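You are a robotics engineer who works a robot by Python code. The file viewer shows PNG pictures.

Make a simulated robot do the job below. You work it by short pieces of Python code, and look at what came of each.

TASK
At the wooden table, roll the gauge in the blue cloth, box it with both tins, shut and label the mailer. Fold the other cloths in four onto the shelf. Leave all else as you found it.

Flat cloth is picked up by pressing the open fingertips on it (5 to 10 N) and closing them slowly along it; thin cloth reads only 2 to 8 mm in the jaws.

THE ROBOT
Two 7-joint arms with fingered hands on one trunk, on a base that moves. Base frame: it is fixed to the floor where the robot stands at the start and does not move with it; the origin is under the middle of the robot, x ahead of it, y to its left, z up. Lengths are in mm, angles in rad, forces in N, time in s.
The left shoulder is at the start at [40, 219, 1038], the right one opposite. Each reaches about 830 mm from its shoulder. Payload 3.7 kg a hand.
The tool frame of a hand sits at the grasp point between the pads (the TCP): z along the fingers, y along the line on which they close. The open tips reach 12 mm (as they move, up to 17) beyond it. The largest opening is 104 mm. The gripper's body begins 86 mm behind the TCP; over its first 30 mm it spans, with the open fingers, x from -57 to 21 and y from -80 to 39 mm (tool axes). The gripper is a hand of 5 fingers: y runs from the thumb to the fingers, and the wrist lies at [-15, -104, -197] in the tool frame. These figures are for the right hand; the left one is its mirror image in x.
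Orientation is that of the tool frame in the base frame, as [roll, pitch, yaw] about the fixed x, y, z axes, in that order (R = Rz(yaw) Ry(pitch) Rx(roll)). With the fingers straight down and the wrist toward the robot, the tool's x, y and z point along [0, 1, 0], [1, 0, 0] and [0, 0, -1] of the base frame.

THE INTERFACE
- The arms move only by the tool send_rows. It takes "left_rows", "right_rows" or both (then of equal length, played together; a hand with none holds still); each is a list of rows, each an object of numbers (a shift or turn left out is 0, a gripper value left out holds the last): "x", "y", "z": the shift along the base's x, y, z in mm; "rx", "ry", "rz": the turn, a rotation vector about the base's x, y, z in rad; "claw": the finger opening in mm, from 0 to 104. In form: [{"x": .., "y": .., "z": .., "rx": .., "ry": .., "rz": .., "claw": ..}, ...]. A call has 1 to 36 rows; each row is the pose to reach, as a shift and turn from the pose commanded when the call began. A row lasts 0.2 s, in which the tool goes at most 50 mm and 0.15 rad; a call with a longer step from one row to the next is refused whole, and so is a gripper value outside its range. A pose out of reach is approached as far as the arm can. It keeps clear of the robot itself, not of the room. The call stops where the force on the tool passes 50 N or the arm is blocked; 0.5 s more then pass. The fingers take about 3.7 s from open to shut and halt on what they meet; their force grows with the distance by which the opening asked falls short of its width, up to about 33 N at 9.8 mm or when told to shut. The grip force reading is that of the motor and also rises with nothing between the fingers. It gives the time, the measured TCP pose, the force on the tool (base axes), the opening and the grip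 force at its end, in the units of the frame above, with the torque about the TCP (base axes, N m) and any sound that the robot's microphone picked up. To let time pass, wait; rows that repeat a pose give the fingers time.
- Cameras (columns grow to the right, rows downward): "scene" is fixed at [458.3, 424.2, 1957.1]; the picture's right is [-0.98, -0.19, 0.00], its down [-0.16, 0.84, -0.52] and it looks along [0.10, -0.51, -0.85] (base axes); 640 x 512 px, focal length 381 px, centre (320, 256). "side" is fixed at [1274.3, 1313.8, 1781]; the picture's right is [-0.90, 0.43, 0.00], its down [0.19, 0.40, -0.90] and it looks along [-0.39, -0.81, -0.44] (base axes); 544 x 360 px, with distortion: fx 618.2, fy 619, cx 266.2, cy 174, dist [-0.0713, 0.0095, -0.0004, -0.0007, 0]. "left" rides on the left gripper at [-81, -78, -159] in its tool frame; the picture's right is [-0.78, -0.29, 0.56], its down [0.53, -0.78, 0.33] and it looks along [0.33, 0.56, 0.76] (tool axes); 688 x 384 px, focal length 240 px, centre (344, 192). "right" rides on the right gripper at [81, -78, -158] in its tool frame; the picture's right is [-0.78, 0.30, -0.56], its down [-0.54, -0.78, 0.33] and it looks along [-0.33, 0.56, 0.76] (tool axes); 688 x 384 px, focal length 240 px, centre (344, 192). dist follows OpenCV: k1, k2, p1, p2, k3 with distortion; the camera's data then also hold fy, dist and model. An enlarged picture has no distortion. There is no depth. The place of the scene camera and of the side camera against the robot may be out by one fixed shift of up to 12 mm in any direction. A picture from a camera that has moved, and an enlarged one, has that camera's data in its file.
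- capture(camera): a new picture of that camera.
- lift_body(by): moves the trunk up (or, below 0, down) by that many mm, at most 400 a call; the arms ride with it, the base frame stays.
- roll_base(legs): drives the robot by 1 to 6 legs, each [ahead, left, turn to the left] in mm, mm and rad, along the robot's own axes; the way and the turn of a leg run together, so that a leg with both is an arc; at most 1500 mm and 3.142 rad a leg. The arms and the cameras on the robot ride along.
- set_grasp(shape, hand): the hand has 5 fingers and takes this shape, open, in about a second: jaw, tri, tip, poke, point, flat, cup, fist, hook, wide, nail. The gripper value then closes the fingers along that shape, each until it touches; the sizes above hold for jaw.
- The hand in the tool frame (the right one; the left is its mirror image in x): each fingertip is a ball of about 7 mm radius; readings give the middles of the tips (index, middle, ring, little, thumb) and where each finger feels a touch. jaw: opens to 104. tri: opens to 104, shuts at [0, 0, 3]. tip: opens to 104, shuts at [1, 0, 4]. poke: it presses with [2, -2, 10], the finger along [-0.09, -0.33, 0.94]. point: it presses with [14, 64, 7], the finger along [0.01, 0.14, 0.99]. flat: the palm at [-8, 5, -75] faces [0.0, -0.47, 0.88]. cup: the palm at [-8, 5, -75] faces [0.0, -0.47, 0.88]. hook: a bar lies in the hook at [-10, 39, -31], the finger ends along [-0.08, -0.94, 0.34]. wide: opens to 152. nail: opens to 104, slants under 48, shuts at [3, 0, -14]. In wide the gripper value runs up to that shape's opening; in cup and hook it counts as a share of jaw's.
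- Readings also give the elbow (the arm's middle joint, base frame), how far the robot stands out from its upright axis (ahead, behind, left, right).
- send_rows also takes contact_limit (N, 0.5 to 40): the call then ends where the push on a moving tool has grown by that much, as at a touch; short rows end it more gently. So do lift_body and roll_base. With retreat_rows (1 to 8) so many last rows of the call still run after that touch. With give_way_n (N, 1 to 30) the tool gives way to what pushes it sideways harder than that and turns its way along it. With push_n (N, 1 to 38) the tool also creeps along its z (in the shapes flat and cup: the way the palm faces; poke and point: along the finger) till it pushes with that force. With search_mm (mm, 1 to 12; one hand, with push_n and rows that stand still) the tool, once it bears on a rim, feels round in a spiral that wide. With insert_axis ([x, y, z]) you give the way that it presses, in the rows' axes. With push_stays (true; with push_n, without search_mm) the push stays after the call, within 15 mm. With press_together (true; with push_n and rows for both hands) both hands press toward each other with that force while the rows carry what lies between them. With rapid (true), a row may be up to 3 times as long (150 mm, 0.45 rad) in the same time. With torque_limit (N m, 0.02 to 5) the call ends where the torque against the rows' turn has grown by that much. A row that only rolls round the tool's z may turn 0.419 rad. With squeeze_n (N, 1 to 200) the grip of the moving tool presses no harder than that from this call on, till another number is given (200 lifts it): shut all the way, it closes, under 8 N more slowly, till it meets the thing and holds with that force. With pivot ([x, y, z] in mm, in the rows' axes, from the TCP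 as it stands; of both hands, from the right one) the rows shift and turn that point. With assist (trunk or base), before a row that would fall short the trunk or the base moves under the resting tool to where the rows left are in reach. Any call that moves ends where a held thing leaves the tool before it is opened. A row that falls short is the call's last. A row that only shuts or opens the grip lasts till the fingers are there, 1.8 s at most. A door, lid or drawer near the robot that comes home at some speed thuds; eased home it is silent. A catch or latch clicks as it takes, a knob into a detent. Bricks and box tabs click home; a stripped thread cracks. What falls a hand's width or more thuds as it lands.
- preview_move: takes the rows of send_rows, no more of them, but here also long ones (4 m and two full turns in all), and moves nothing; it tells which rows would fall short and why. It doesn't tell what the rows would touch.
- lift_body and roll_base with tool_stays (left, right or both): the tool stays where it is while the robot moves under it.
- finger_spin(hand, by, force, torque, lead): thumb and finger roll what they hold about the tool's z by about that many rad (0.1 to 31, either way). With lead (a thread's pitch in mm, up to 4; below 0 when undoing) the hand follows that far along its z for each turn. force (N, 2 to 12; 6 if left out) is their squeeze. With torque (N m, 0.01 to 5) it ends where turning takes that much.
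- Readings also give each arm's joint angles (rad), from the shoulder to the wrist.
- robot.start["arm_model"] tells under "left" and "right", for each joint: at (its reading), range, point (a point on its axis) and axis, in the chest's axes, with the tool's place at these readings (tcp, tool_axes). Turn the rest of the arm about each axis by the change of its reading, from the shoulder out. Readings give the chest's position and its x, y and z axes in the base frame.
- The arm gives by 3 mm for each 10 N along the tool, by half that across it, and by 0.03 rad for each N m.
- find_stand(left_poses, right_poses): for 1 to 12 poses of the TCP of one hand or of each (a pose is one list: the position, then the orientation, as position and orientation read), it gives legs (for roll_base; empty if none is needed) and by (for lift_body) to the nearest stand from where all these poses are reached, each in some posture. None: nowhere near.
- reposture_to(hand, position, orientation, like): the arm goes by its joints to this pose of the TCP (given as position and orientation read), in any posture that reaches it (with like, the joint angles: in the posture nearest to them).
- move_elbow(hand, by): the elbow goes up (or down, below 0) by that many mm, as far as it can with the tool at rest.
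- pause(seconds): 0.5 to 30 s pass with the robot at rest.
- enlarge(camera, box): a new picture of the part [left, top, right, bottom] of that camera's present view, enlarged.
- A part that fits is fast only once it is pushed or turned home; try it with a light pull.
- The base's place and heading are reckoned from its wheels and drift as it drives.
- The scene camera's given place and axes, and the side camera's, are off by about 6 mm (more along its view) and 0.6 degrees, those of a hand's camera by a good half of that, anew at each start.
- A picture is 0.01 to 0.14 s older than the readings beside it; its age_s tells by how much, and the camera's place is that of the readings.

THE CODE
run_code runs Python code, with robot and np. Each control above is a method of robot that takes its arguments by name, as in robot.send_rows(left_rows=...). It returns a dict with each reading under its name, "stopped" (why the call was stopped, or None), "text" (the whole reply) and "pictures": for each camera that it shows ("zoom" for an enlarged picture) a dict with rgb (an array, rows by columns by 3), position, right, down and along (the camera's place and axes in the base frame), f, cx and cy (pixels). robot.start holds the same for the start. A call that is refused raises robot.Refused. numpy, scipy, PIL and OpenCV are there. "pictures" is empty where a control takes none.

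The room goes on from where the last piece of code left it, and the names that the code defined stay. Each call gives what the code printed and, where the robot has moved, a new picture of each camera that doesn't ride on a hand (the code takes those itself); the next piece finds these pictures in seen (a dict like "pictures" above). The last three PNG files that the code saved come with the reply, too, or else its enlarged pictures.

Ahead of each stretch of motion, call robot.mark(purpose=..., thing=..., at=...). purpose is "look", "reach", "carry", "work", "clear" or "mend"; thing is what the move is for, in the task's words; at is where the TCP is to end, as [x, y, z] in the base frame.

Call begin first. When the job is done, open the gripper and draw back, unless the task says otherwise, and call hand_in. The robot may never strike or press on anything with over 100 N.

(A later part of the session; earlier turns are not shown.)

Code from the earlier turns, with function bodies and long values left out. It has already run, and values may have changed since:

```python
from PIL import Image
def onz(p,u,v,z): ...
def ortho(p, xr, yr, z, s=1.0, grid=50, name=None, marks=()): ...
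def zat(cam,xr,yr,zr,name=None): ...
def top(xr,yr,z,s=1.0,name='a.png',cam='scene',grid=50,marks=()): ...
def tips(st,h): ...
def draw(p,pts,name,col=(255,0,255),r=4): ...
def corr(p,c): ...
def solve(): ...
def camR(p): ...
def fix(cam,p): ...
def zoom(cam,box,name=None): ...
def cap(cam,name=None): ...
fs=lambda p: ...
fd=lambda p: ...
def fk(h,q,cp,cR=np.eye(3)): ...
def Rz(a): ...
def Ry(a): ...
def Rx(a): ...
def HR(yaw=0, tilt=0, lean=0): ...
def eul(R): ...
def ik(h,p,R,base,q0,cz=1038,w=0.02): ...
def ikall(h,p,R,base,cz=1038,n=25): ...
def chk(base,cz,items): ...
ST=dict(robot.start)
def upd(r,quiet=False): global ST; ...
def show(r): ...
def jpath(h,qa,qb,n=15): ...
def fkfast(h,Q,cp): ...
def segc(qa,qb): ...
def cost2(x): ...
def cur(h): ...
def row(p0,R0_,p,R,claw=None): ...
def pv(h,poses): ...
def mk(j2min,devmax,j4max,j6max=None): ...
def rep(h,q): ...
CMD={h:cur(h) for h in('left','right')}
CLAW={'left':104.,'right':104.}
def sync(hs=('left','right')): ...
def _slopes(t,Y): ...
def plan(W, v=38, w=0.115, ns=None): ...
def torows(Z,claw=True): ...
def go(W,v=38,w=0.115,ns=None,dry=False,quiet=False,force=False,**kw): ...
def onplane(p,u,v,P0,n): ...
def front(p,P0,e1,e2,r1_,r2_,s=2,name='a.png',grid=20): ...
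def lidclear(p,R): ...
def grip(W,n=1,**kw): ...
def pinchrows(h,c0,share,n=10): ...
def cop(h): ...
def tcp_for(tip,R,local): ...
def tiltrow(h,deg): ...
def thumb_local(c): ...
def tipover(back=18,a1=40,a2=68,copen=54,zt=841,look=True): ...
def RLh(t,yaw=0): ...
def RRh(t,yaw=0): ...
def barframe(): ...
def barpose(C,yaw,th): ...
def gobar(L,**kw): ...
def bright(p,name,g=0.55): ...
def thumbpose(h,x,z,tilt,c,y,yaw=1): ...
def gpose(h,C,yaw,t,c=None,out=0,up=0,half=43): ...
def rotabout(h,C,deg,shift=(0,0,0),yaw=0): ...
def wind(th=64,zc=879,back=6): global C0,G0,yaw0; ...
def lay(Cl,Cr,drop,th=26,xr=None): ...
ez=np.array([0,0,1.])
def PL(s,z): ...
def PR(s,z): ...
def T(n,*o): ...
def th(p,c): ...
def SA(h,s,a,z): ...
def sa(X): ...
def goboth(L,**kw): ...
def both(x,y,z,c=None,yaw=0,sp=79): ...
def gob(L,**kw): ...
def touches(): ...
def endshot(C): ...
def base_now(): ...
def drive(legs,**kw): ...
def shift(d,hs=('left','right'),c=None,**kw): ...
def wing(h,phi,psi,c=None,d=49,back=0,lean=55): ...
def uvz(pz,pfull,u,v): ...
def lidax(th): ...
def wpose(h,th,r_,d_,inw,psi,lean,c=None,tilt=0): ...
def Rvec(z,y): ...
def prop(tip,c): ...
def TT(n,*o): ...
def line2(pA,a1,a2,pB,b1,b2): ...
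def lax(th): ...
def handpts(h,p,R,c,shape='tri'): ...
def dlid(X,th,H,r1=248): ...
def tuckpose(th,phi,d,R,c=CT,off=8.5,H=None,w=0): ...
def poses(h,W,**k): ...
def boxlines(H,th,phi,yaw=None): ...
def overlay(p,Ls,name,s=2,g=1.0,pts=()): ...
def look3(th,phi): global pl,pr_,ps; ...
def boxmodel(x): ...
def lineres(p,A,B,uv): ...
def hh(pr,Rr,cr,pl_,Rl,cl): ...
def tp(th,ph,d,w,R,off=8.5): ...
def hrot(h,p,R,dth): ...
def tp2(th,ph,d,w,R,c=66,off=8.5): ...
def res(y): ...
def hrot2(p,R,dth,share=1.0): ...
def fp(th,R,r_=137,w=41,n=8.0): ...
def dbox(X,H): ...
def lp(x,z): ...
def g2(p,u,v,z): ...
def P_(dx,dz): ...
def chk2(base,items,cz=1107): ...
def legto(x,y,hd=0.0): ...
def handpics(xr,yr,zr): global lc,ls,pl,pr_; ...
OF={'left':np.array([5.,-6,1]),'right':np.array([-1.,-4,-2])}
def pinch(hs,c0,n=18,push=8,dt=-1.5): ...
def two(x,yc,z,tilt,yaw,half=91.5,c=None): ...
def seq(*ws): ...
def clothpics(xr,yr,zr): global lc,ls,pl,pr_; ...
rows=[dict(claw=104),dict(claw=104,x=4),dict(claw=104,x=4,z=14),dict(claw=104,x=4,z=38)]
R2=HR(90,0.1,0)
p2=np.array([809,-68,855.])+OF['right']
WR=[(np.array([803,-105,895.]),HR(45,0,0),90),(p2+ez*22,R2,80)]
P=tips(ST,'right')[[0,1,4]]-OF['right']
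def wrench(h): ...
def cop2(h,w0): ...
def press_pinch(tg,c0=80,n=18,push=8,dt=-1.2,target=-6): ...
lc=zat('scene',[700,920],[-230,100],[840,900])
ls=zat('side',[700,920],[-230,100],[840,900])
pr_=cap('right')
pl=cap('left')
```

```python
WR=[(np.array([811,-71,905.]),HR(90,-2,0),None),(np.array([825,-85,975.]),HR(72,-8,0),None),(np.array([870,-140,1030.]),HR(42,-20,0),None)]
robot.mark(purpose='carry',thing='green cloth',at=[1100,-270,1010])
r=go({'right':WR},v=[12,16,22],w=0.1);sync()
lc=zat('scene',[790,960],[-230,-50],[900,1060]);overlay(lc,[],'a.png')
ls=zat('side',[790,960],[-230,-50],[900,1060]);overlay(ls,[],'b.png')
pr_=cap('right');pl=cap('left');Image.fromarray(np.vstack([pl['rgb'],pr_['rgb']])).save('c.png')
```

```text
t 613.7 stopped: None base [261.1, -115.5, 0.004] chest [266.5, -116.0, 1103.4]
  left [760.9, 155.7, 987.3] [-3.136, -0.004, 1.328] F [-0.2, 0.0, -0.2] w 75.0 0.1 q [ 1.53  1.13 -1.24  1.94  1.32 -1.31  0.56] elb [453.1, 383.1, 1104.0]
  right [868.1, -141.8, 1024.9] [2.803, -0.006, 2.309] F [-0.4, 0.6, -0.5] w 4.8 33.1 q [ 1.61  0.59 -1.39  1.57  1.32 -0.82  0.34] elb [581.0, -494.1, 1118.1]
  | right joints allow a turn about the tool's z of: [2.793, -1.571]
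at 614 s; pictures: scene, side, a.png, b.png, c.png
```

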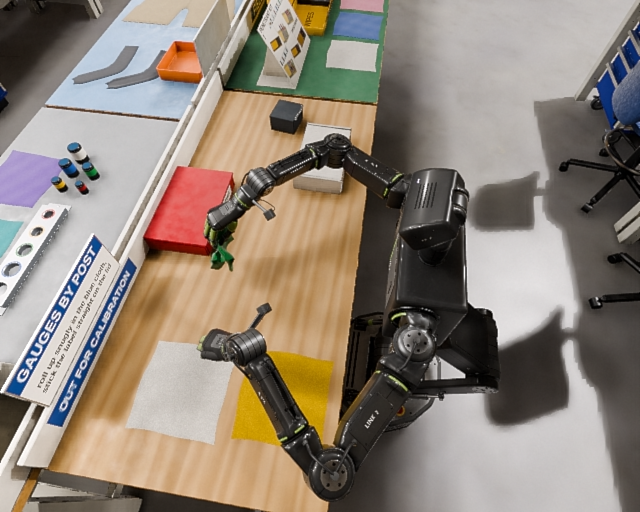

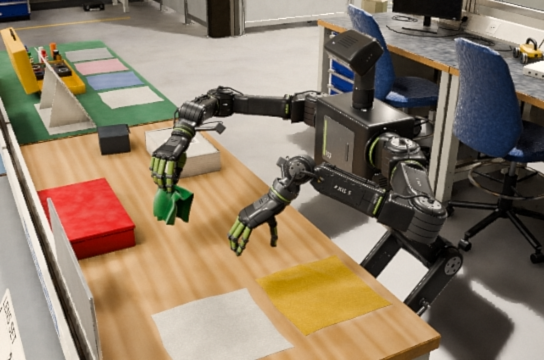

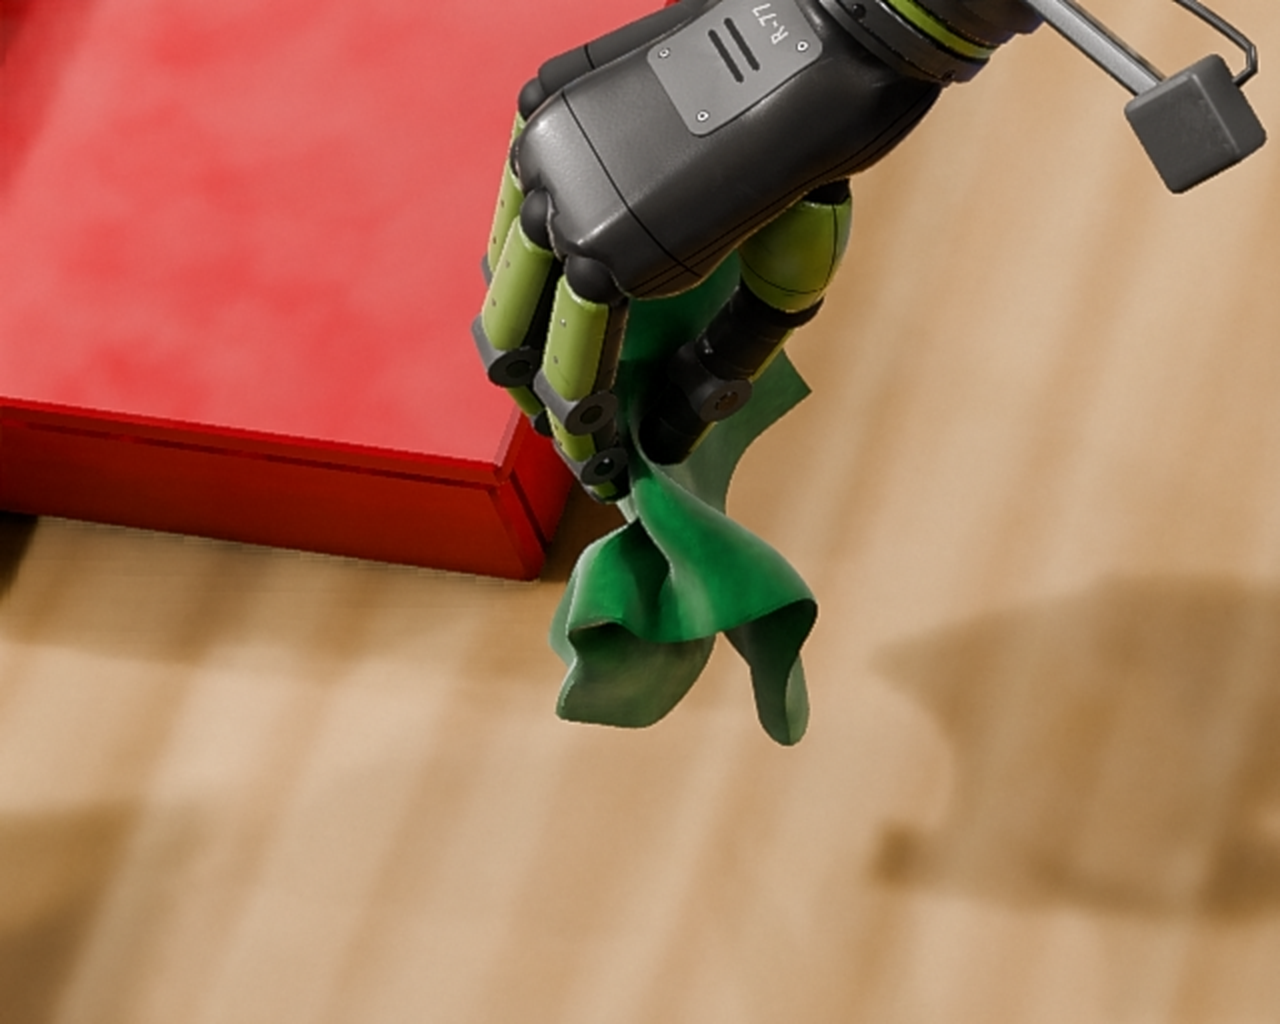

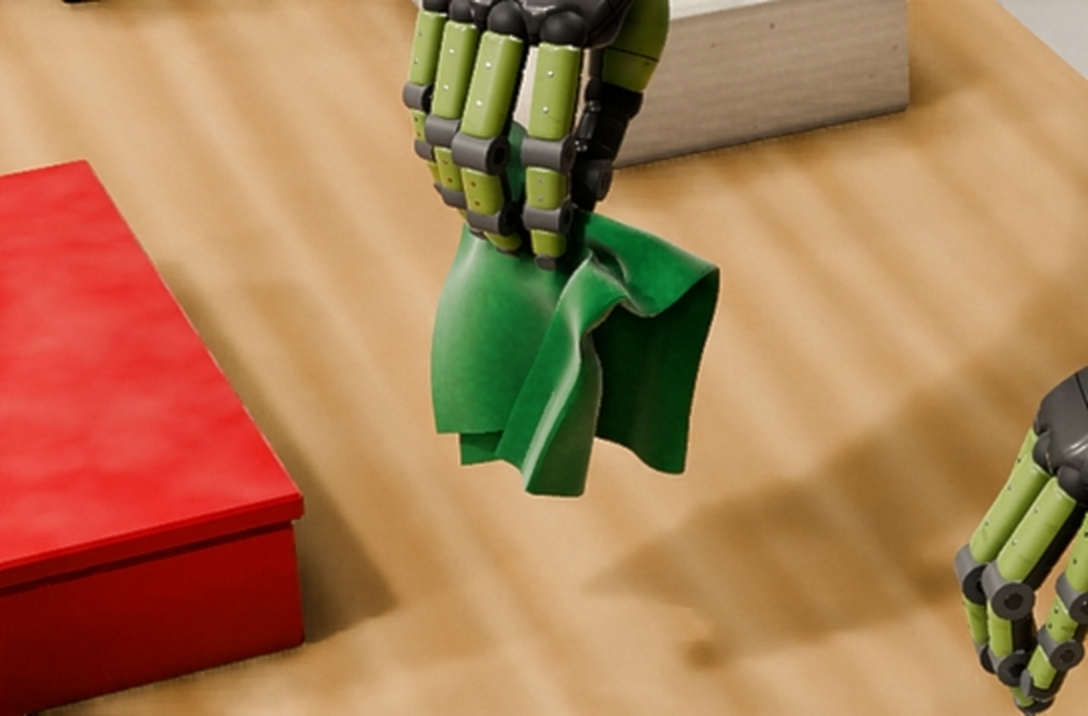

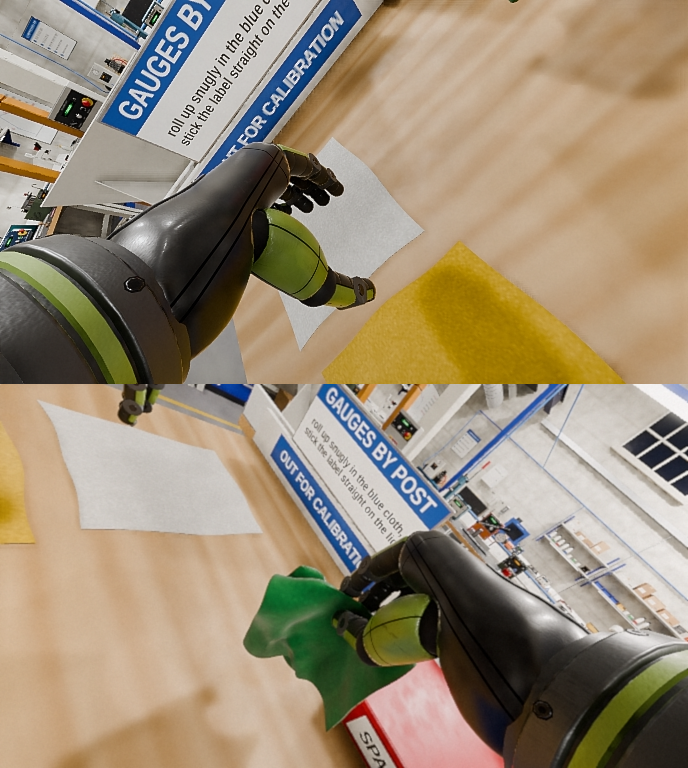

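```python
ys=-409
WR=[(np.array([985,-290,1035.]),HR(14,-34,0),None),(np.array([1085,-395,1022.]),HR(2,-44,0),None),(np.array([1108,ys,1004.]),HR(2,-46,0),None)]
W2=[(np.array([1092,ys,978.]),HR(2,-47,0),None),(np.array([1058,ys-1,950.]),HR(2,-48,0),None),(np.array([1025,ys-2,936.]),HR(2,-48,0),None)]
go({'right':WR+W2},v=[26,26,14,12,12,12],dry=True)
print(poses('right',WR+W2,v=[26,26,14,12,12,12]).__len__())
```

```text
rows 27 every row is in reach
27
at 614 s; pictures: scene, side
```

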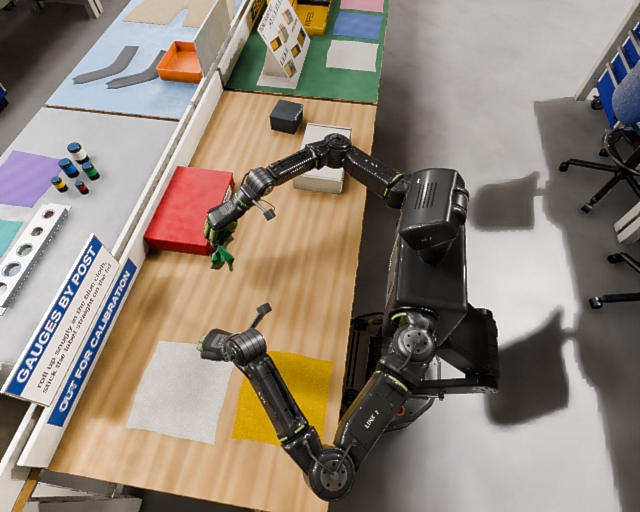

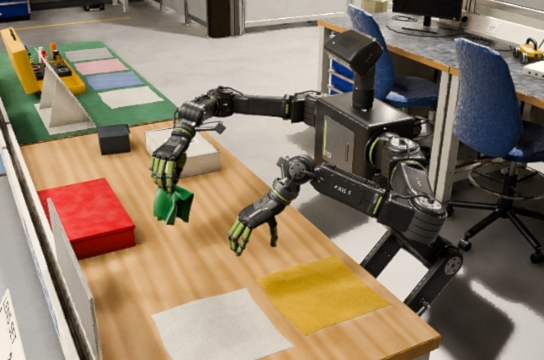

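```python
WR[-1]=(np.array([1108,ys,1010.]),HR(2,-46,0),None)
r=go({'right':WR},v=[26,26,14])
def shelfpics(yr=(-530,-300),zr=(909,1040)):
    global lc,ls,pr_
    lc=zat('scene',[960,1190],yr,zr);overlay(lc,[],'a.png')
    ls=zat('side',[960,1190],yr,zr);overlay(ls,[],'b.png')
    pr_=cap('right');overlay(pr_,[],'c.png',g=0.7)
shelfpics()
```

```text
t 619.0 stopped: None base [261.1, -115.5, 0.004] chest [267.0, -116.4, 1103.7]
  left [760.9, 155.4, 987.5] [-3.136, -0.004, 1.328] F [-0.3, 0.1, -0.1] w 75.0 0.0 q [ 1.53  1.13 -1.24  1.94  1.32 -1.3   0.56] elb [453.1, 383.1, 1104.0]
  right [1107.8, -410.0, 1009.1] [2.339, -0.004, 1.604] F [-0.2, 0.6, -0.6] w 4.5 33.1 q [ 1.45  0.45 -1.35  0.6   0.68 -0.17  0.7 ] elb [599.1, -455.0, 1074.0]
  | right joints allow a turn about the tool's z of: [1.047, 0.0]
at 619 s; pictures: scene, side, a.png, b.png, c.png
```

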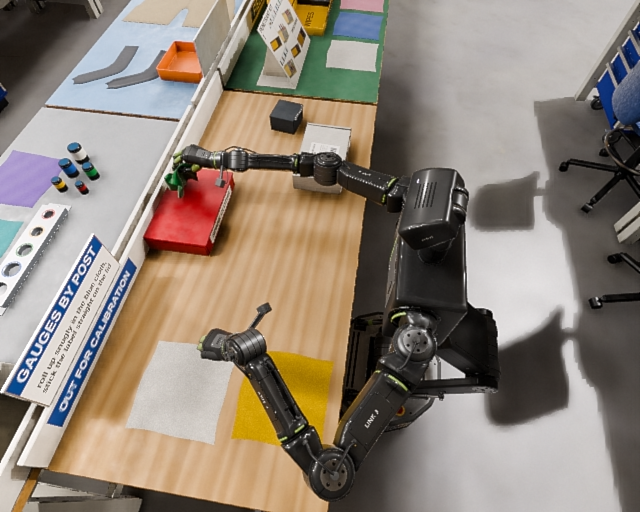

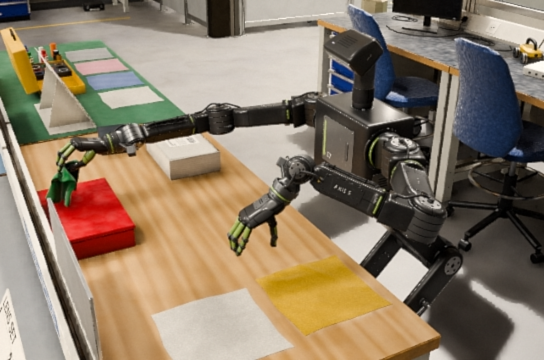

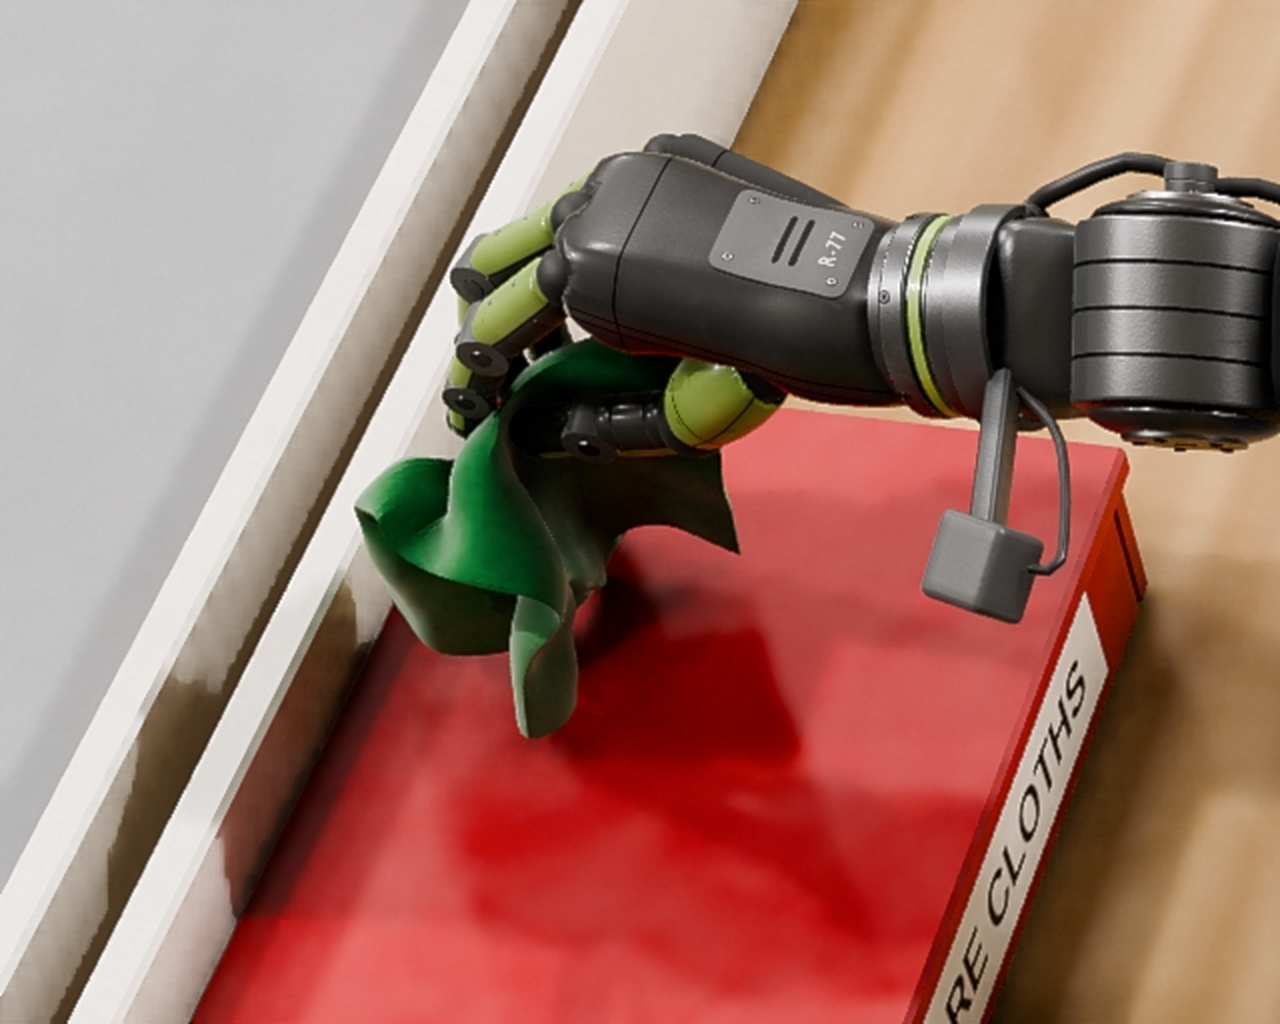

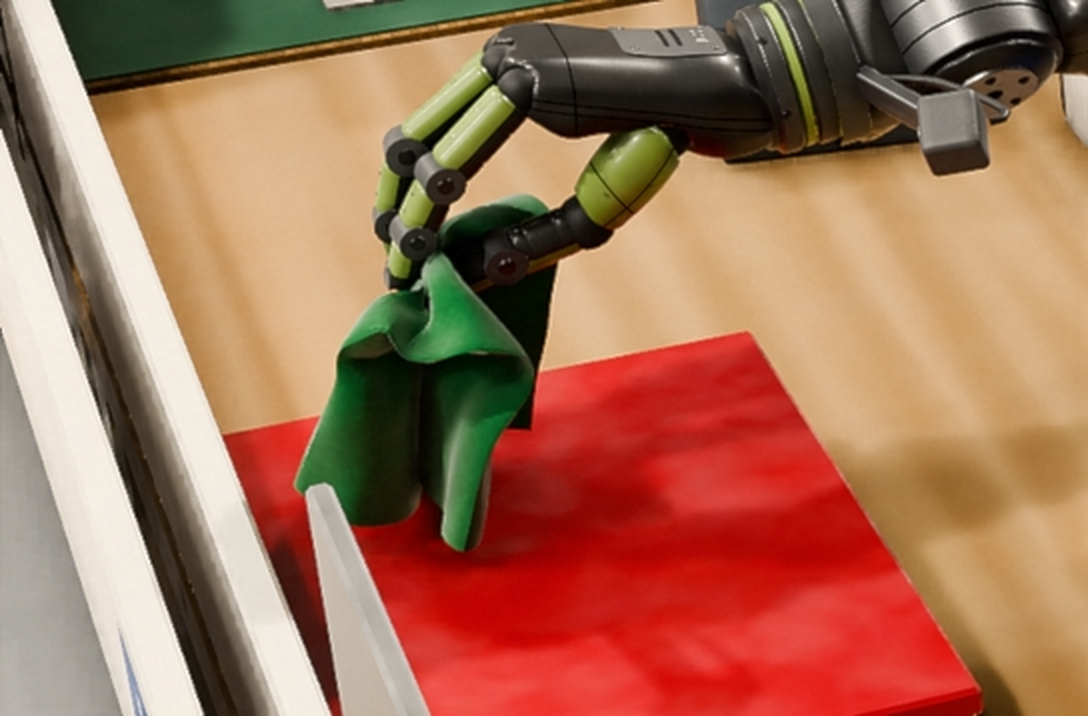

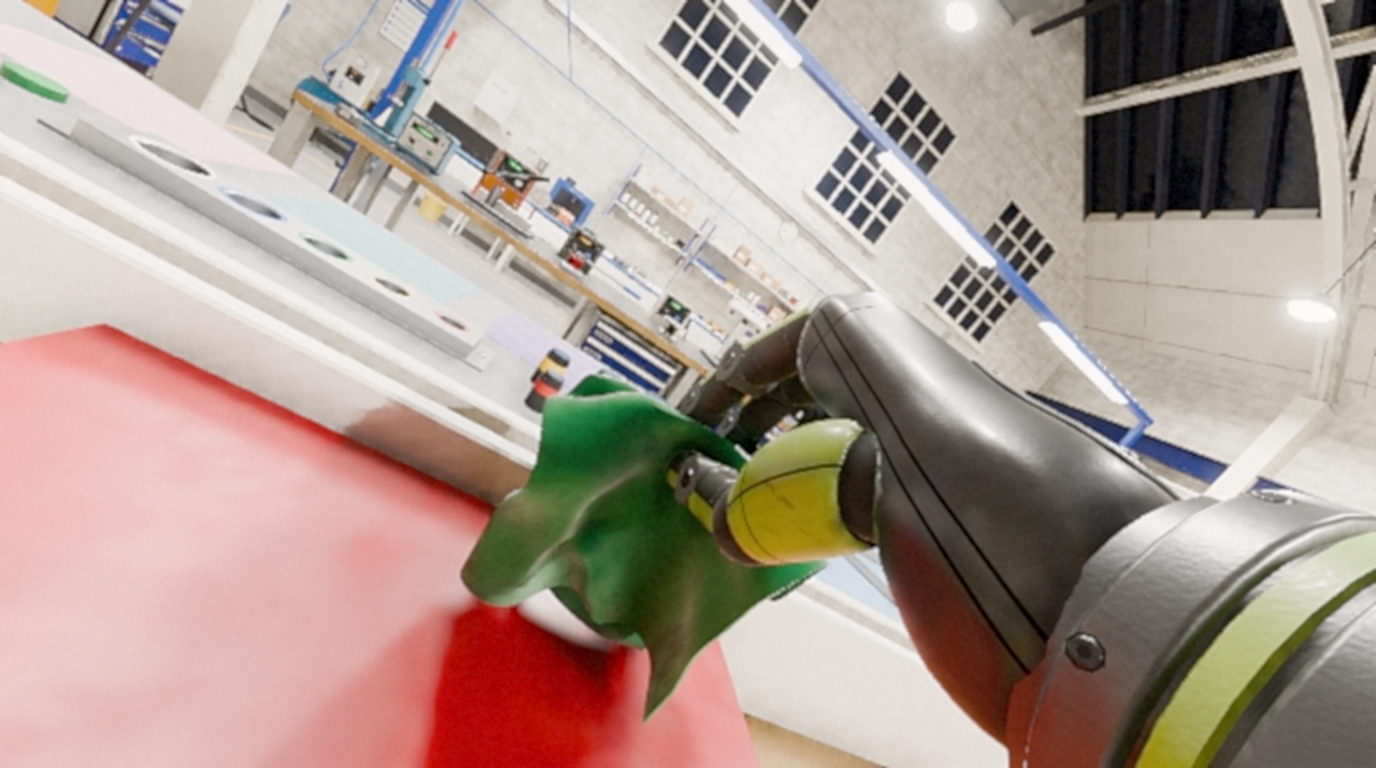

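```python
import inspect
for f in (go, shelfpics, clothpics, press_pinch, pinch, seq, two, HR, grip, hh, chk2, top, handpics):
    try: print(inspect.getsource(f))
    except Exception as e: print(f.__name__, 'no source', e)
show()
```

```text
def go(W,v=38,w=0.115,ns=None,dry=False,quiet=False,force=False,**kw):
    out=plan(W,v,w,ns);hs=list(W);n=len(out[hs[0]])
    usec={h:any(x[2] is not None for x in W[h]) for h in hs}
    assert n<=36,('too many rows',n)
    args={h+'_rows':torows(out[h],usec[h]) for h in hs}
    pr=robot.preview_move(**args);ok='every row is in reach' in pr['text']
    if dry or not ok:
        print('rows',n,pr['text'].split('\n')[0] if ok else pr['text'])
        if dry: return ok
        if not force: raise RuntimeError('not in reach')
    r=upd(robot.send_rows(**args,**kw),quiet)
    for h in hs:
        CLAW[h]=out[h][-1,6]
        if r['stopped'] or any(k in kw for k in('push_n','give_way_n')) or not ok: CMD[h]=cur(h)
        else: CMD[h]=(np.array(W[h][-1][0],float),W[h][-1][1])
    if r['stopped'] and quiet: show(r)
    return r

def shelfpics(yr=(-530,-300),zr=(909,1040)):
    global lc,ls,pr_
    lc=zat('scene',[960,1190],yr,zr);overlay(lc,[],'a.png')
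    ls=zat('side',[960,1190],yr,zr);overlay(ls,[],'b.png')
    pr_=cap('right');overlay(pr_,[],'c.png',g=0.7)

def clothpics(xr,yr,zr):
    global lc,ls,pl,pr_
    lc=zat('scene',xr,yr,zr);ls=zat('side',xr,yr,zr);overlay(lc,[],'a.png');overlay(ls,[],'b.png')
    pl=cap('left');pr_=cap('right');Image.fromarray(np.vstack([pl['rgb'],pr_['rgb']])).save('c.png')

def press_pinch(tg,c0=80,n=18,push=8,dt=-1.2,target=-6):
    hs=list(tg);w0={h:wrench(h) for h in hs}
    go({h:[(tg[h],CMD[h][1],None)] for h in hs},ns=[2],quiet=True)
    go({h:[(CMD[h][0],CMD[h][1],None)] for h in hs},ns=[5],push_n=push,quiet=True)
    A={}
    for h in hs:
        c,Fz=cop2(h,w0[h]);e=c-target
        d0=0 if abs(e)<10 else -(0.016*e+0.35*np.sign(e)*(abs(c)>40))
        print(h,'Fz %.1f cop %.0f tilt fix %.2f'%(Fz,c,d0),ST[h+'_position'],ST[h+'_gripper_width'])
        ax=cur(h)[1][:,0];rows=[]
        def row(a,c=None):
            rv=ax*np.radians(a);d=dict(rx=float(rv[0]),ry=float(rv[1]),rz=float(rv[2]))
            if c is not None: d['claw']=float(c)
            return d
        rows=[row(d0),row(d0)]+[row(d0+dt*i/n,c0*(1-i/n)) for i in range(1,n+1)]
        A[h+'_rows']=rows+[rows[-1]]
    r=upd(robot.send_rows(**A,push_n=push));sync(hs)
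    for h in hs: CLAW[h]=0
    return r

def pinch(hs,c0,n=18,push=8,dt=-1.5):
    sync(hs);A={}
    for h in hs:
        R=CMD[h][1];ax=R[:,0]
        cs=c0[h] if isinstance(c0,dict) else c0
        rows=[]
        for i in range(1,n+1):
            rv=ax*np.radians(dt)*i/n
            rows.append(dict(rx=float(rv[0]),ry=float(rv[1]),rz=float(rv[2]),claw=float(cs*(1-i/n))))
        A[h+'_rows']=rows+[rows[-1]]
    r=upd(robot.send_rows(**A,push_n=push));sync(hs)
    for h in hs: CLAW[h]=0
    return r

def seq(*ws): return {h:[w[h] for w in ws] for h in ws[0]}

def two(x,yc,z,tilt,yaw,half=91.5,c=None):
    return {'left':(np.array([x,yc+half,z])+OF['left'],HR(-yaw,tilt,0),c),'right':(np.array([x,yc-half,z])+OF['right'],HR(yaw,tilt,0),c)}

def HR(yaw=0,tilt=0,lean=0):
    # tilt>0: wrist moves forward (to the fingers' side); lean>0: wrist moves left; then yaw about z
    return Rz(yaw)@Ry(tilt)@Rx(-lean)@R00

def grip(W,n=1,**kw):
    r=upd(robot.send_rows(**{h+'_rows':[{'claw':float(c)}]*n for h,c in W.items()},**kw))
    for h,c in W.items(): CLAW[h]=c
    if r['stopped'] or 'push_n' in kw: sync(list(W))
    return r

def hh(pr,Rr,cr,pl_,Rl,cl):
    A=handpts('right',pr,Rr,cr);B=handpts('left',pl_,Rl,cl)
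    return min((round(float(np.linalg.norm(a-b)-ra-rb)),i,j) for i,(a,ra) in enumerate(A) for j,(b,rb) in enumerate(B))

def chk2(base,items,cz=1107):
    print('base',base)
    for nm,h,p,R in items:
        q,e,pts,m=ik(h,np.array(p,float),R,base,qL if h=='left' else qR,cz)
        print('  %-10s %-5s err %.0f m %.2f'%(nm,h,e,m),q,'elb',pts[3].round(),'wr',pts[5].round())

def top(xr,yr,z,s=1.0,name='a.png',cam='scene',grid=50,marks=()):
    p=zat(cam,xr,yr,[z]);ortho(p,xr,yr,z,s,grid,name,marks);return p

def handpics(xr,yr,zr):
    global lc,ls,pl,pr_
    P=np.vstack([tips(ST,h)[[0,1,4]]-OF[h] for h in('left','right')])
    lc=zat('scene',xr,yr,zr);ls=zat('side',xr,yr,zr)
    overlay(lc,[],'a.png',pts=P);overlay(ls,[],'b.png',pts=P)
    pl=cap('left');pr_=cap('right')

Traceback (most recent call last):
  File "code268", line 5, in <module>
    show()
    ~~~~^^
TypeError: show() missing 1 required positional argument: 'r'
at 619 s; pictures: none, as the robot has not moved
```

```python
shelfpics()
print(CMD, CLAW, OF)
```

```text
{'left': (array([760.9, 155.7, 987.3]), array([[ 0.24,  0.97, -0.  ],
       [ 0.97, -0.24,  0.01],
       [ 0.  , -0.01, -1.  ]])), 'right': (array([1108., -409., 1010.]), array([[-0.03,  0.69,  0.72],
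       [ 1.  ,  0.02,  0.03],
       [ 0.  ,  0.72, -0.69]]))} {'left': np.float64(74.0), 'right': np.float64(0.0)} {'left': array([ 5., -6.,  1.]), 'right': array([-1., -4., -2.])}
at 619 s; pictures: a.png, b.png, c.png
```

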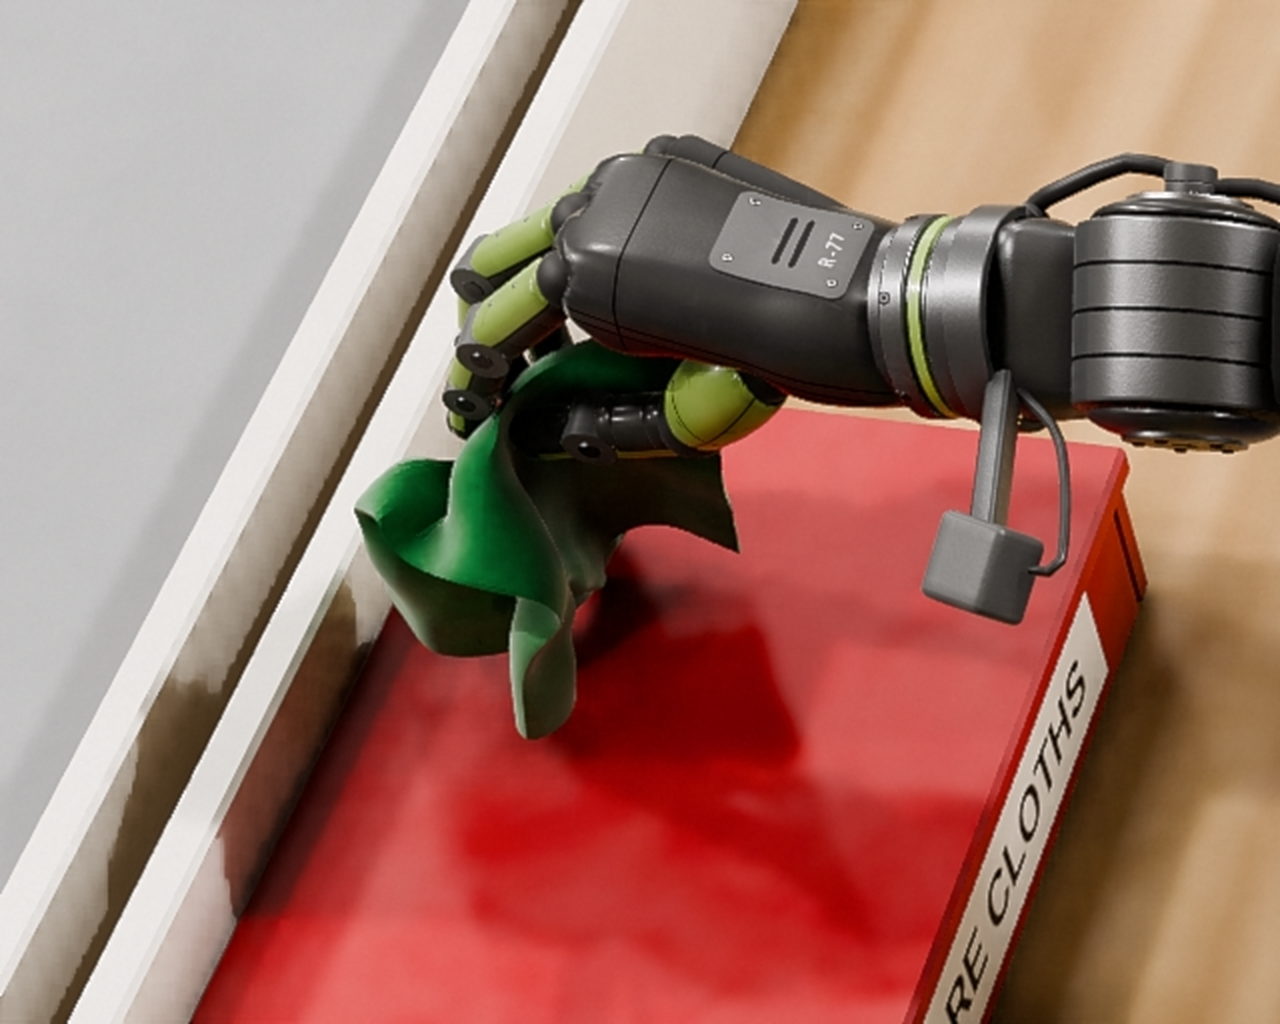

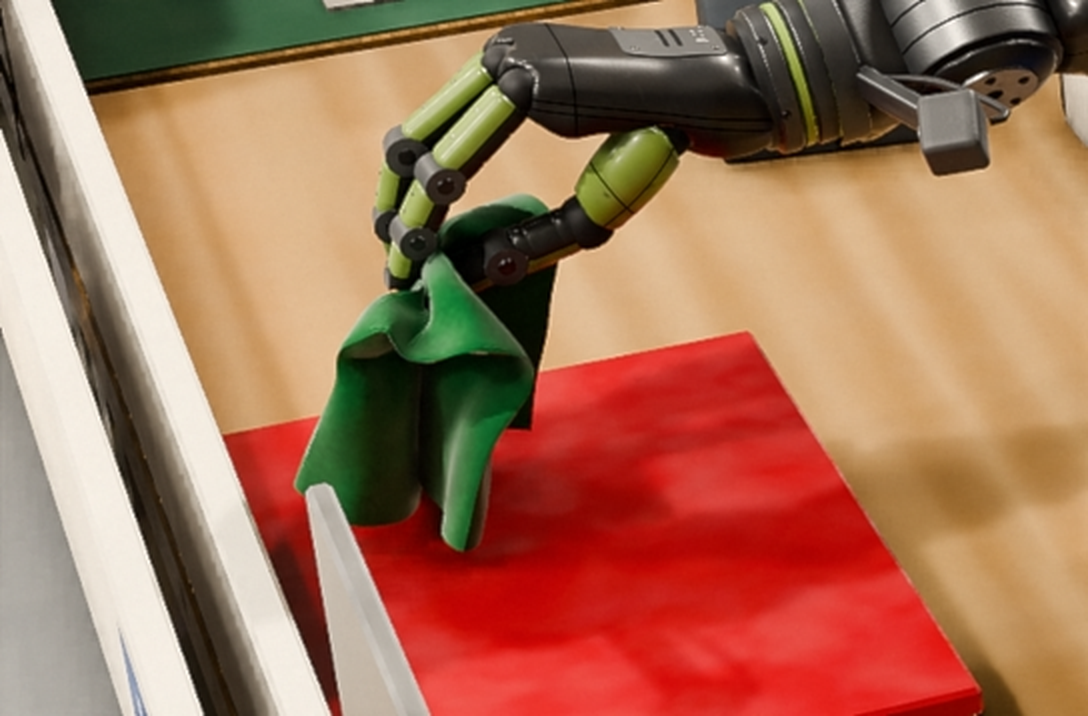

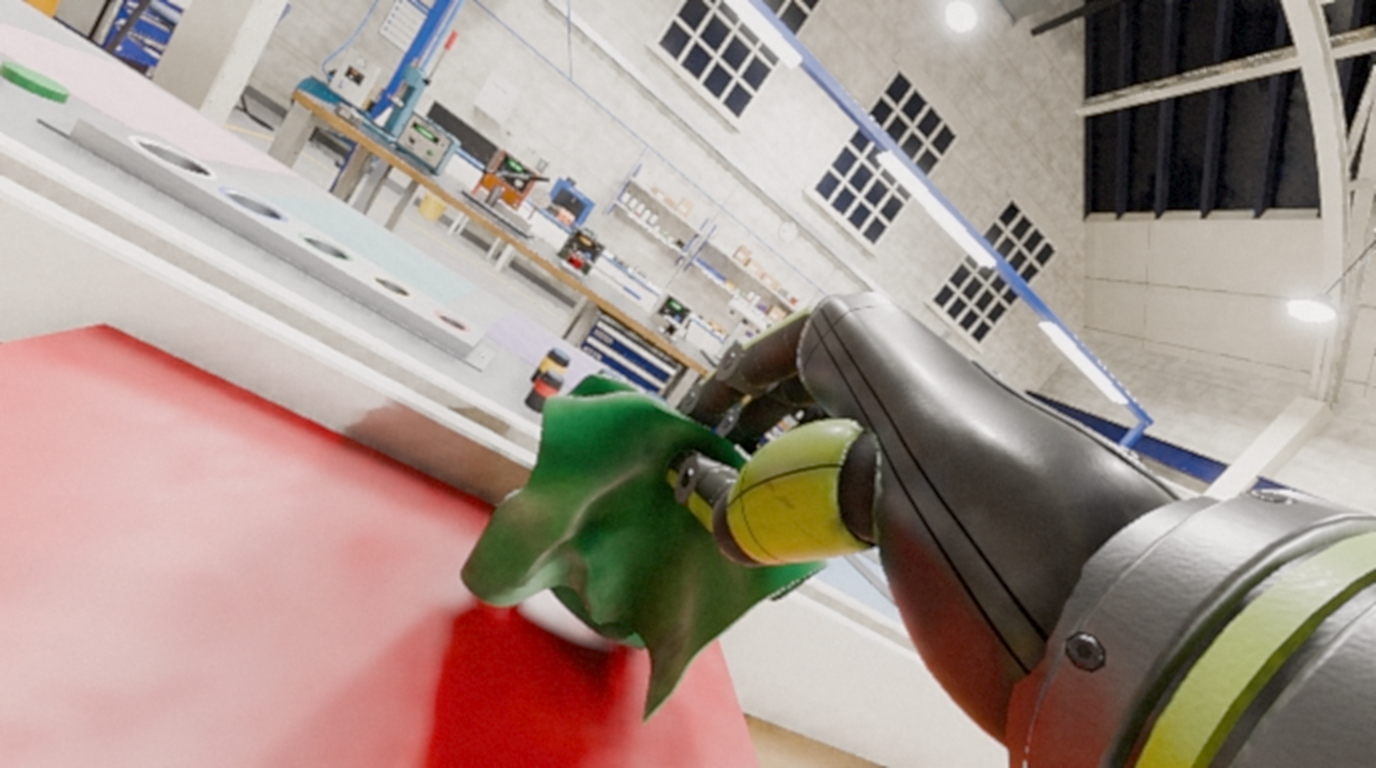

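```python
robot.mark(purpose="carry",thing="green cloth",at=[1025,-411,936])
W2=[(np.array([1092,-409,978.]),HR(2,-47,0),None),(np.array([1058,-410,950.]),HR(2,-48,0),None),(np.array([1025,-411,936.]),HR(2,-48,0),None)]
r=go({'right':W2},v=12)
shelfpics(zr=(909,1000))
```

```text
t 622.5 stopped: None base [261.1, -115.5, 0.004] chest [266.6, -116.6, 1104.8]
  left [760.9, 155.2, 987.6] [-3.136, -0.004, 1.328] F [-0.1, 0.0, 0.0] w 75.0 0.1 q [ 1.52  1.13 -1.24  1.94  1.32 -1.3   0.56] elb [452.9, 383.0, 1104.9]
  right [1024.9, -411.0, 934.9] [2.302, -0.001, 1.603] F [0.1, 0.4, -0.6] w 4.5 32.9 q [ 0.94  0.65 -0.8   1.22  0.01 -0.37  0.98] elb [526.0, -516.0, 964.1]
  | right joints allow a turn about the tool's z of: [2.269, -1.396]
at 623 s; pictures: scene, side, a.png, b.png, c.png
```

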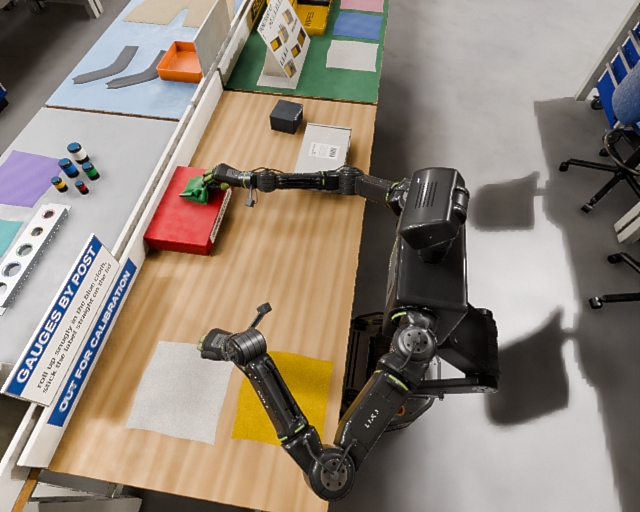

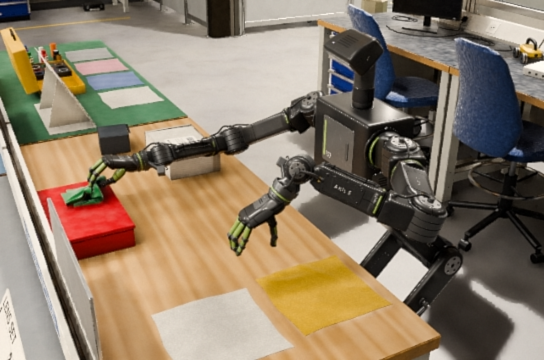

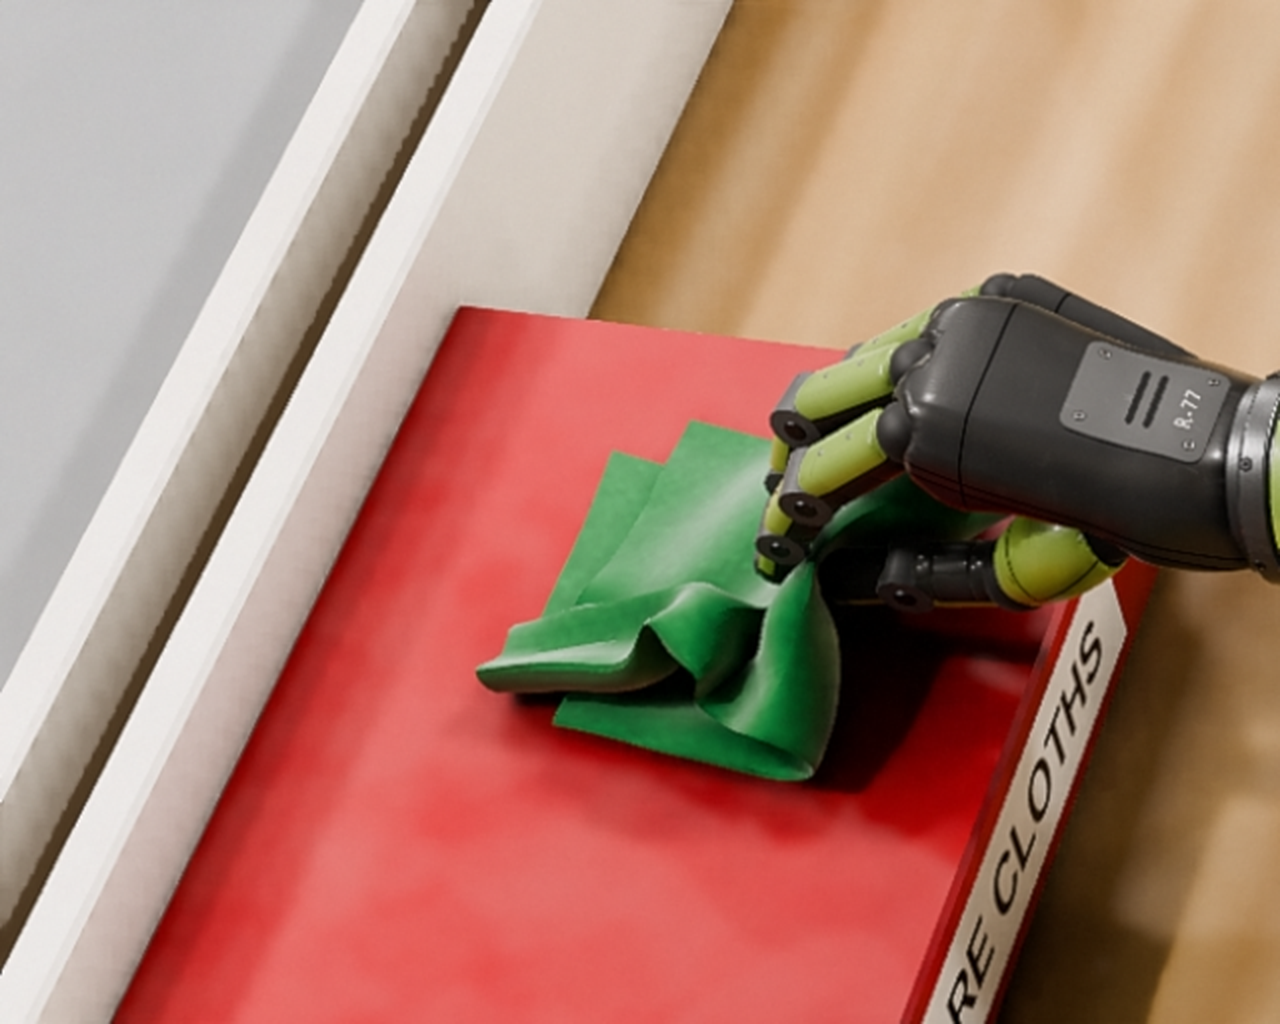

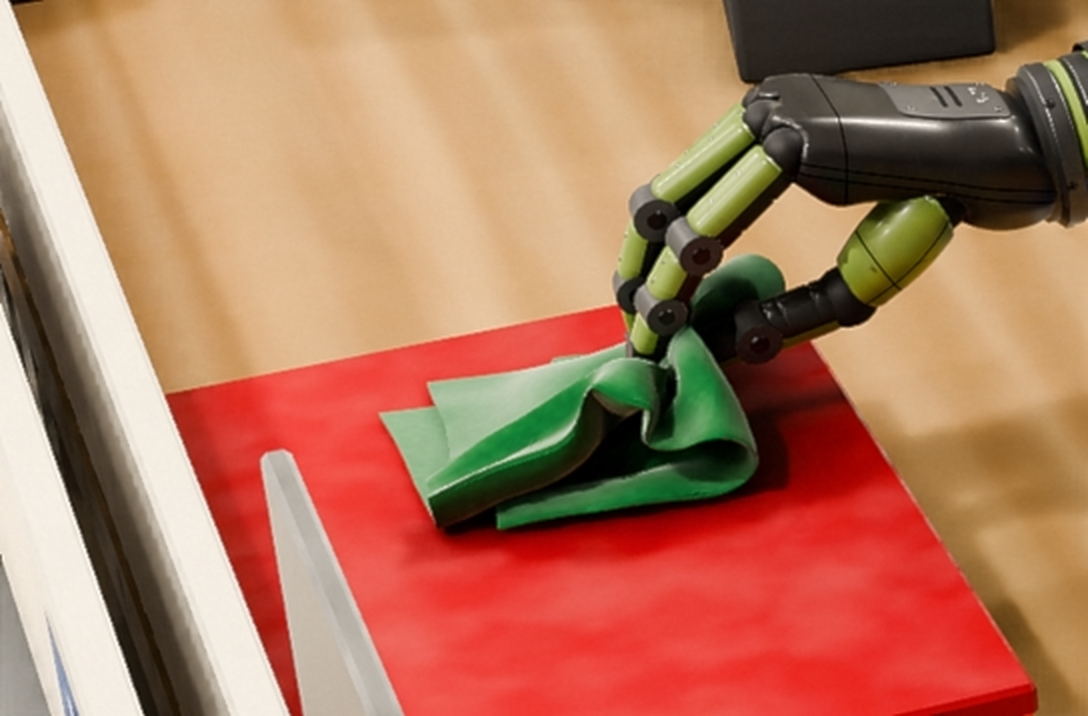

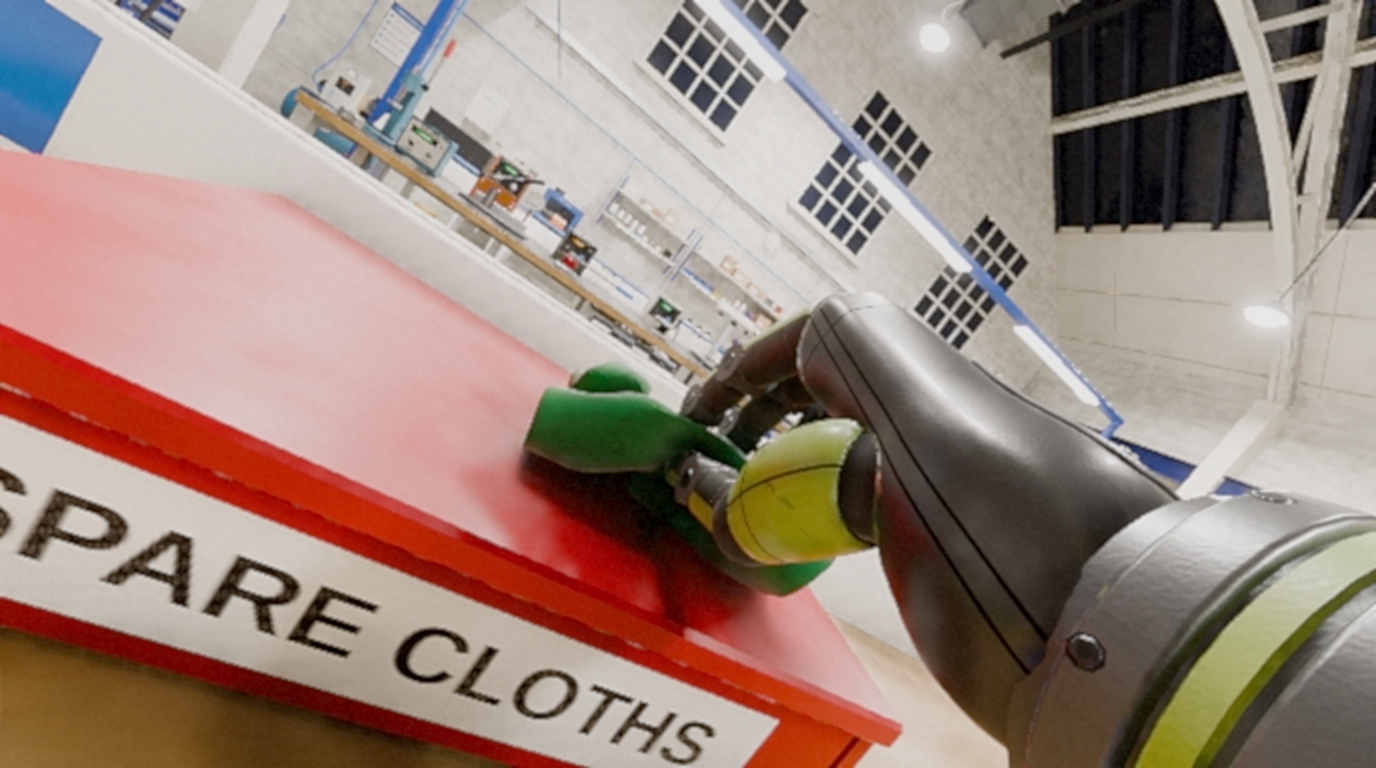

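```python
robot.mark(purpose="clear",thing="green cloth",at=[960,-411,1000])
R=HR(2,-48,0)
th0=CMD['right'][0]+R@thumb_local(4);print('thumb',th0)
p1=tcp_for(th0+np.array([-10,0,-4]),R,thumb_local(28));p2=tcp_for(th0+np.array([-22,0,-5]),R,thumb_local(54));p3=tcp_for(th0+np.array([-62,0,0]),R,thumb_local(56))
print(p1,p2,p3)
W=[(p1,R,28),(p2,R,54),(p3,R,56)]
r=go({'right':W},v=10,ns=[5,5,4])
shelfpics(zr=(909,1000))
```

```text
thumb [1020.73 -411.15  927.07]
[1023.02 -410.72  940.92] [1019.72 -410.42  949.58] [ 980.39 -410.39  955.32]
t 626.0 stopped: None base [261.1, -115.5, 0.004] chest [266.4, -116.6, 1104.8]
  left [761.0, 155.2, 987.6] [-3.136, -0.004, 1.328] F [-0.1, 0.0, -0.1] w 75.0 0.1 q [ 1.52  1.13 -1.24  1.94  1.32 -1.3   0.56] elb [452.9, 383.0, 1104.9]
  right [979.8, -410.4, 954.6] [2.304, -0.003, 1.603] F [0.0, 0.7, -0.3] w 54.3 0.0 q [ 0.86  0.78 -0.76  1.49  0.04 -0.52  1.  ] elb [496.2, -547.2, 963.0]
  | right joints allow a turn about the tool's z of: [3.316, -5.585]
at 626 s; pictures: scene, side, a.png, b.png, c.png
```

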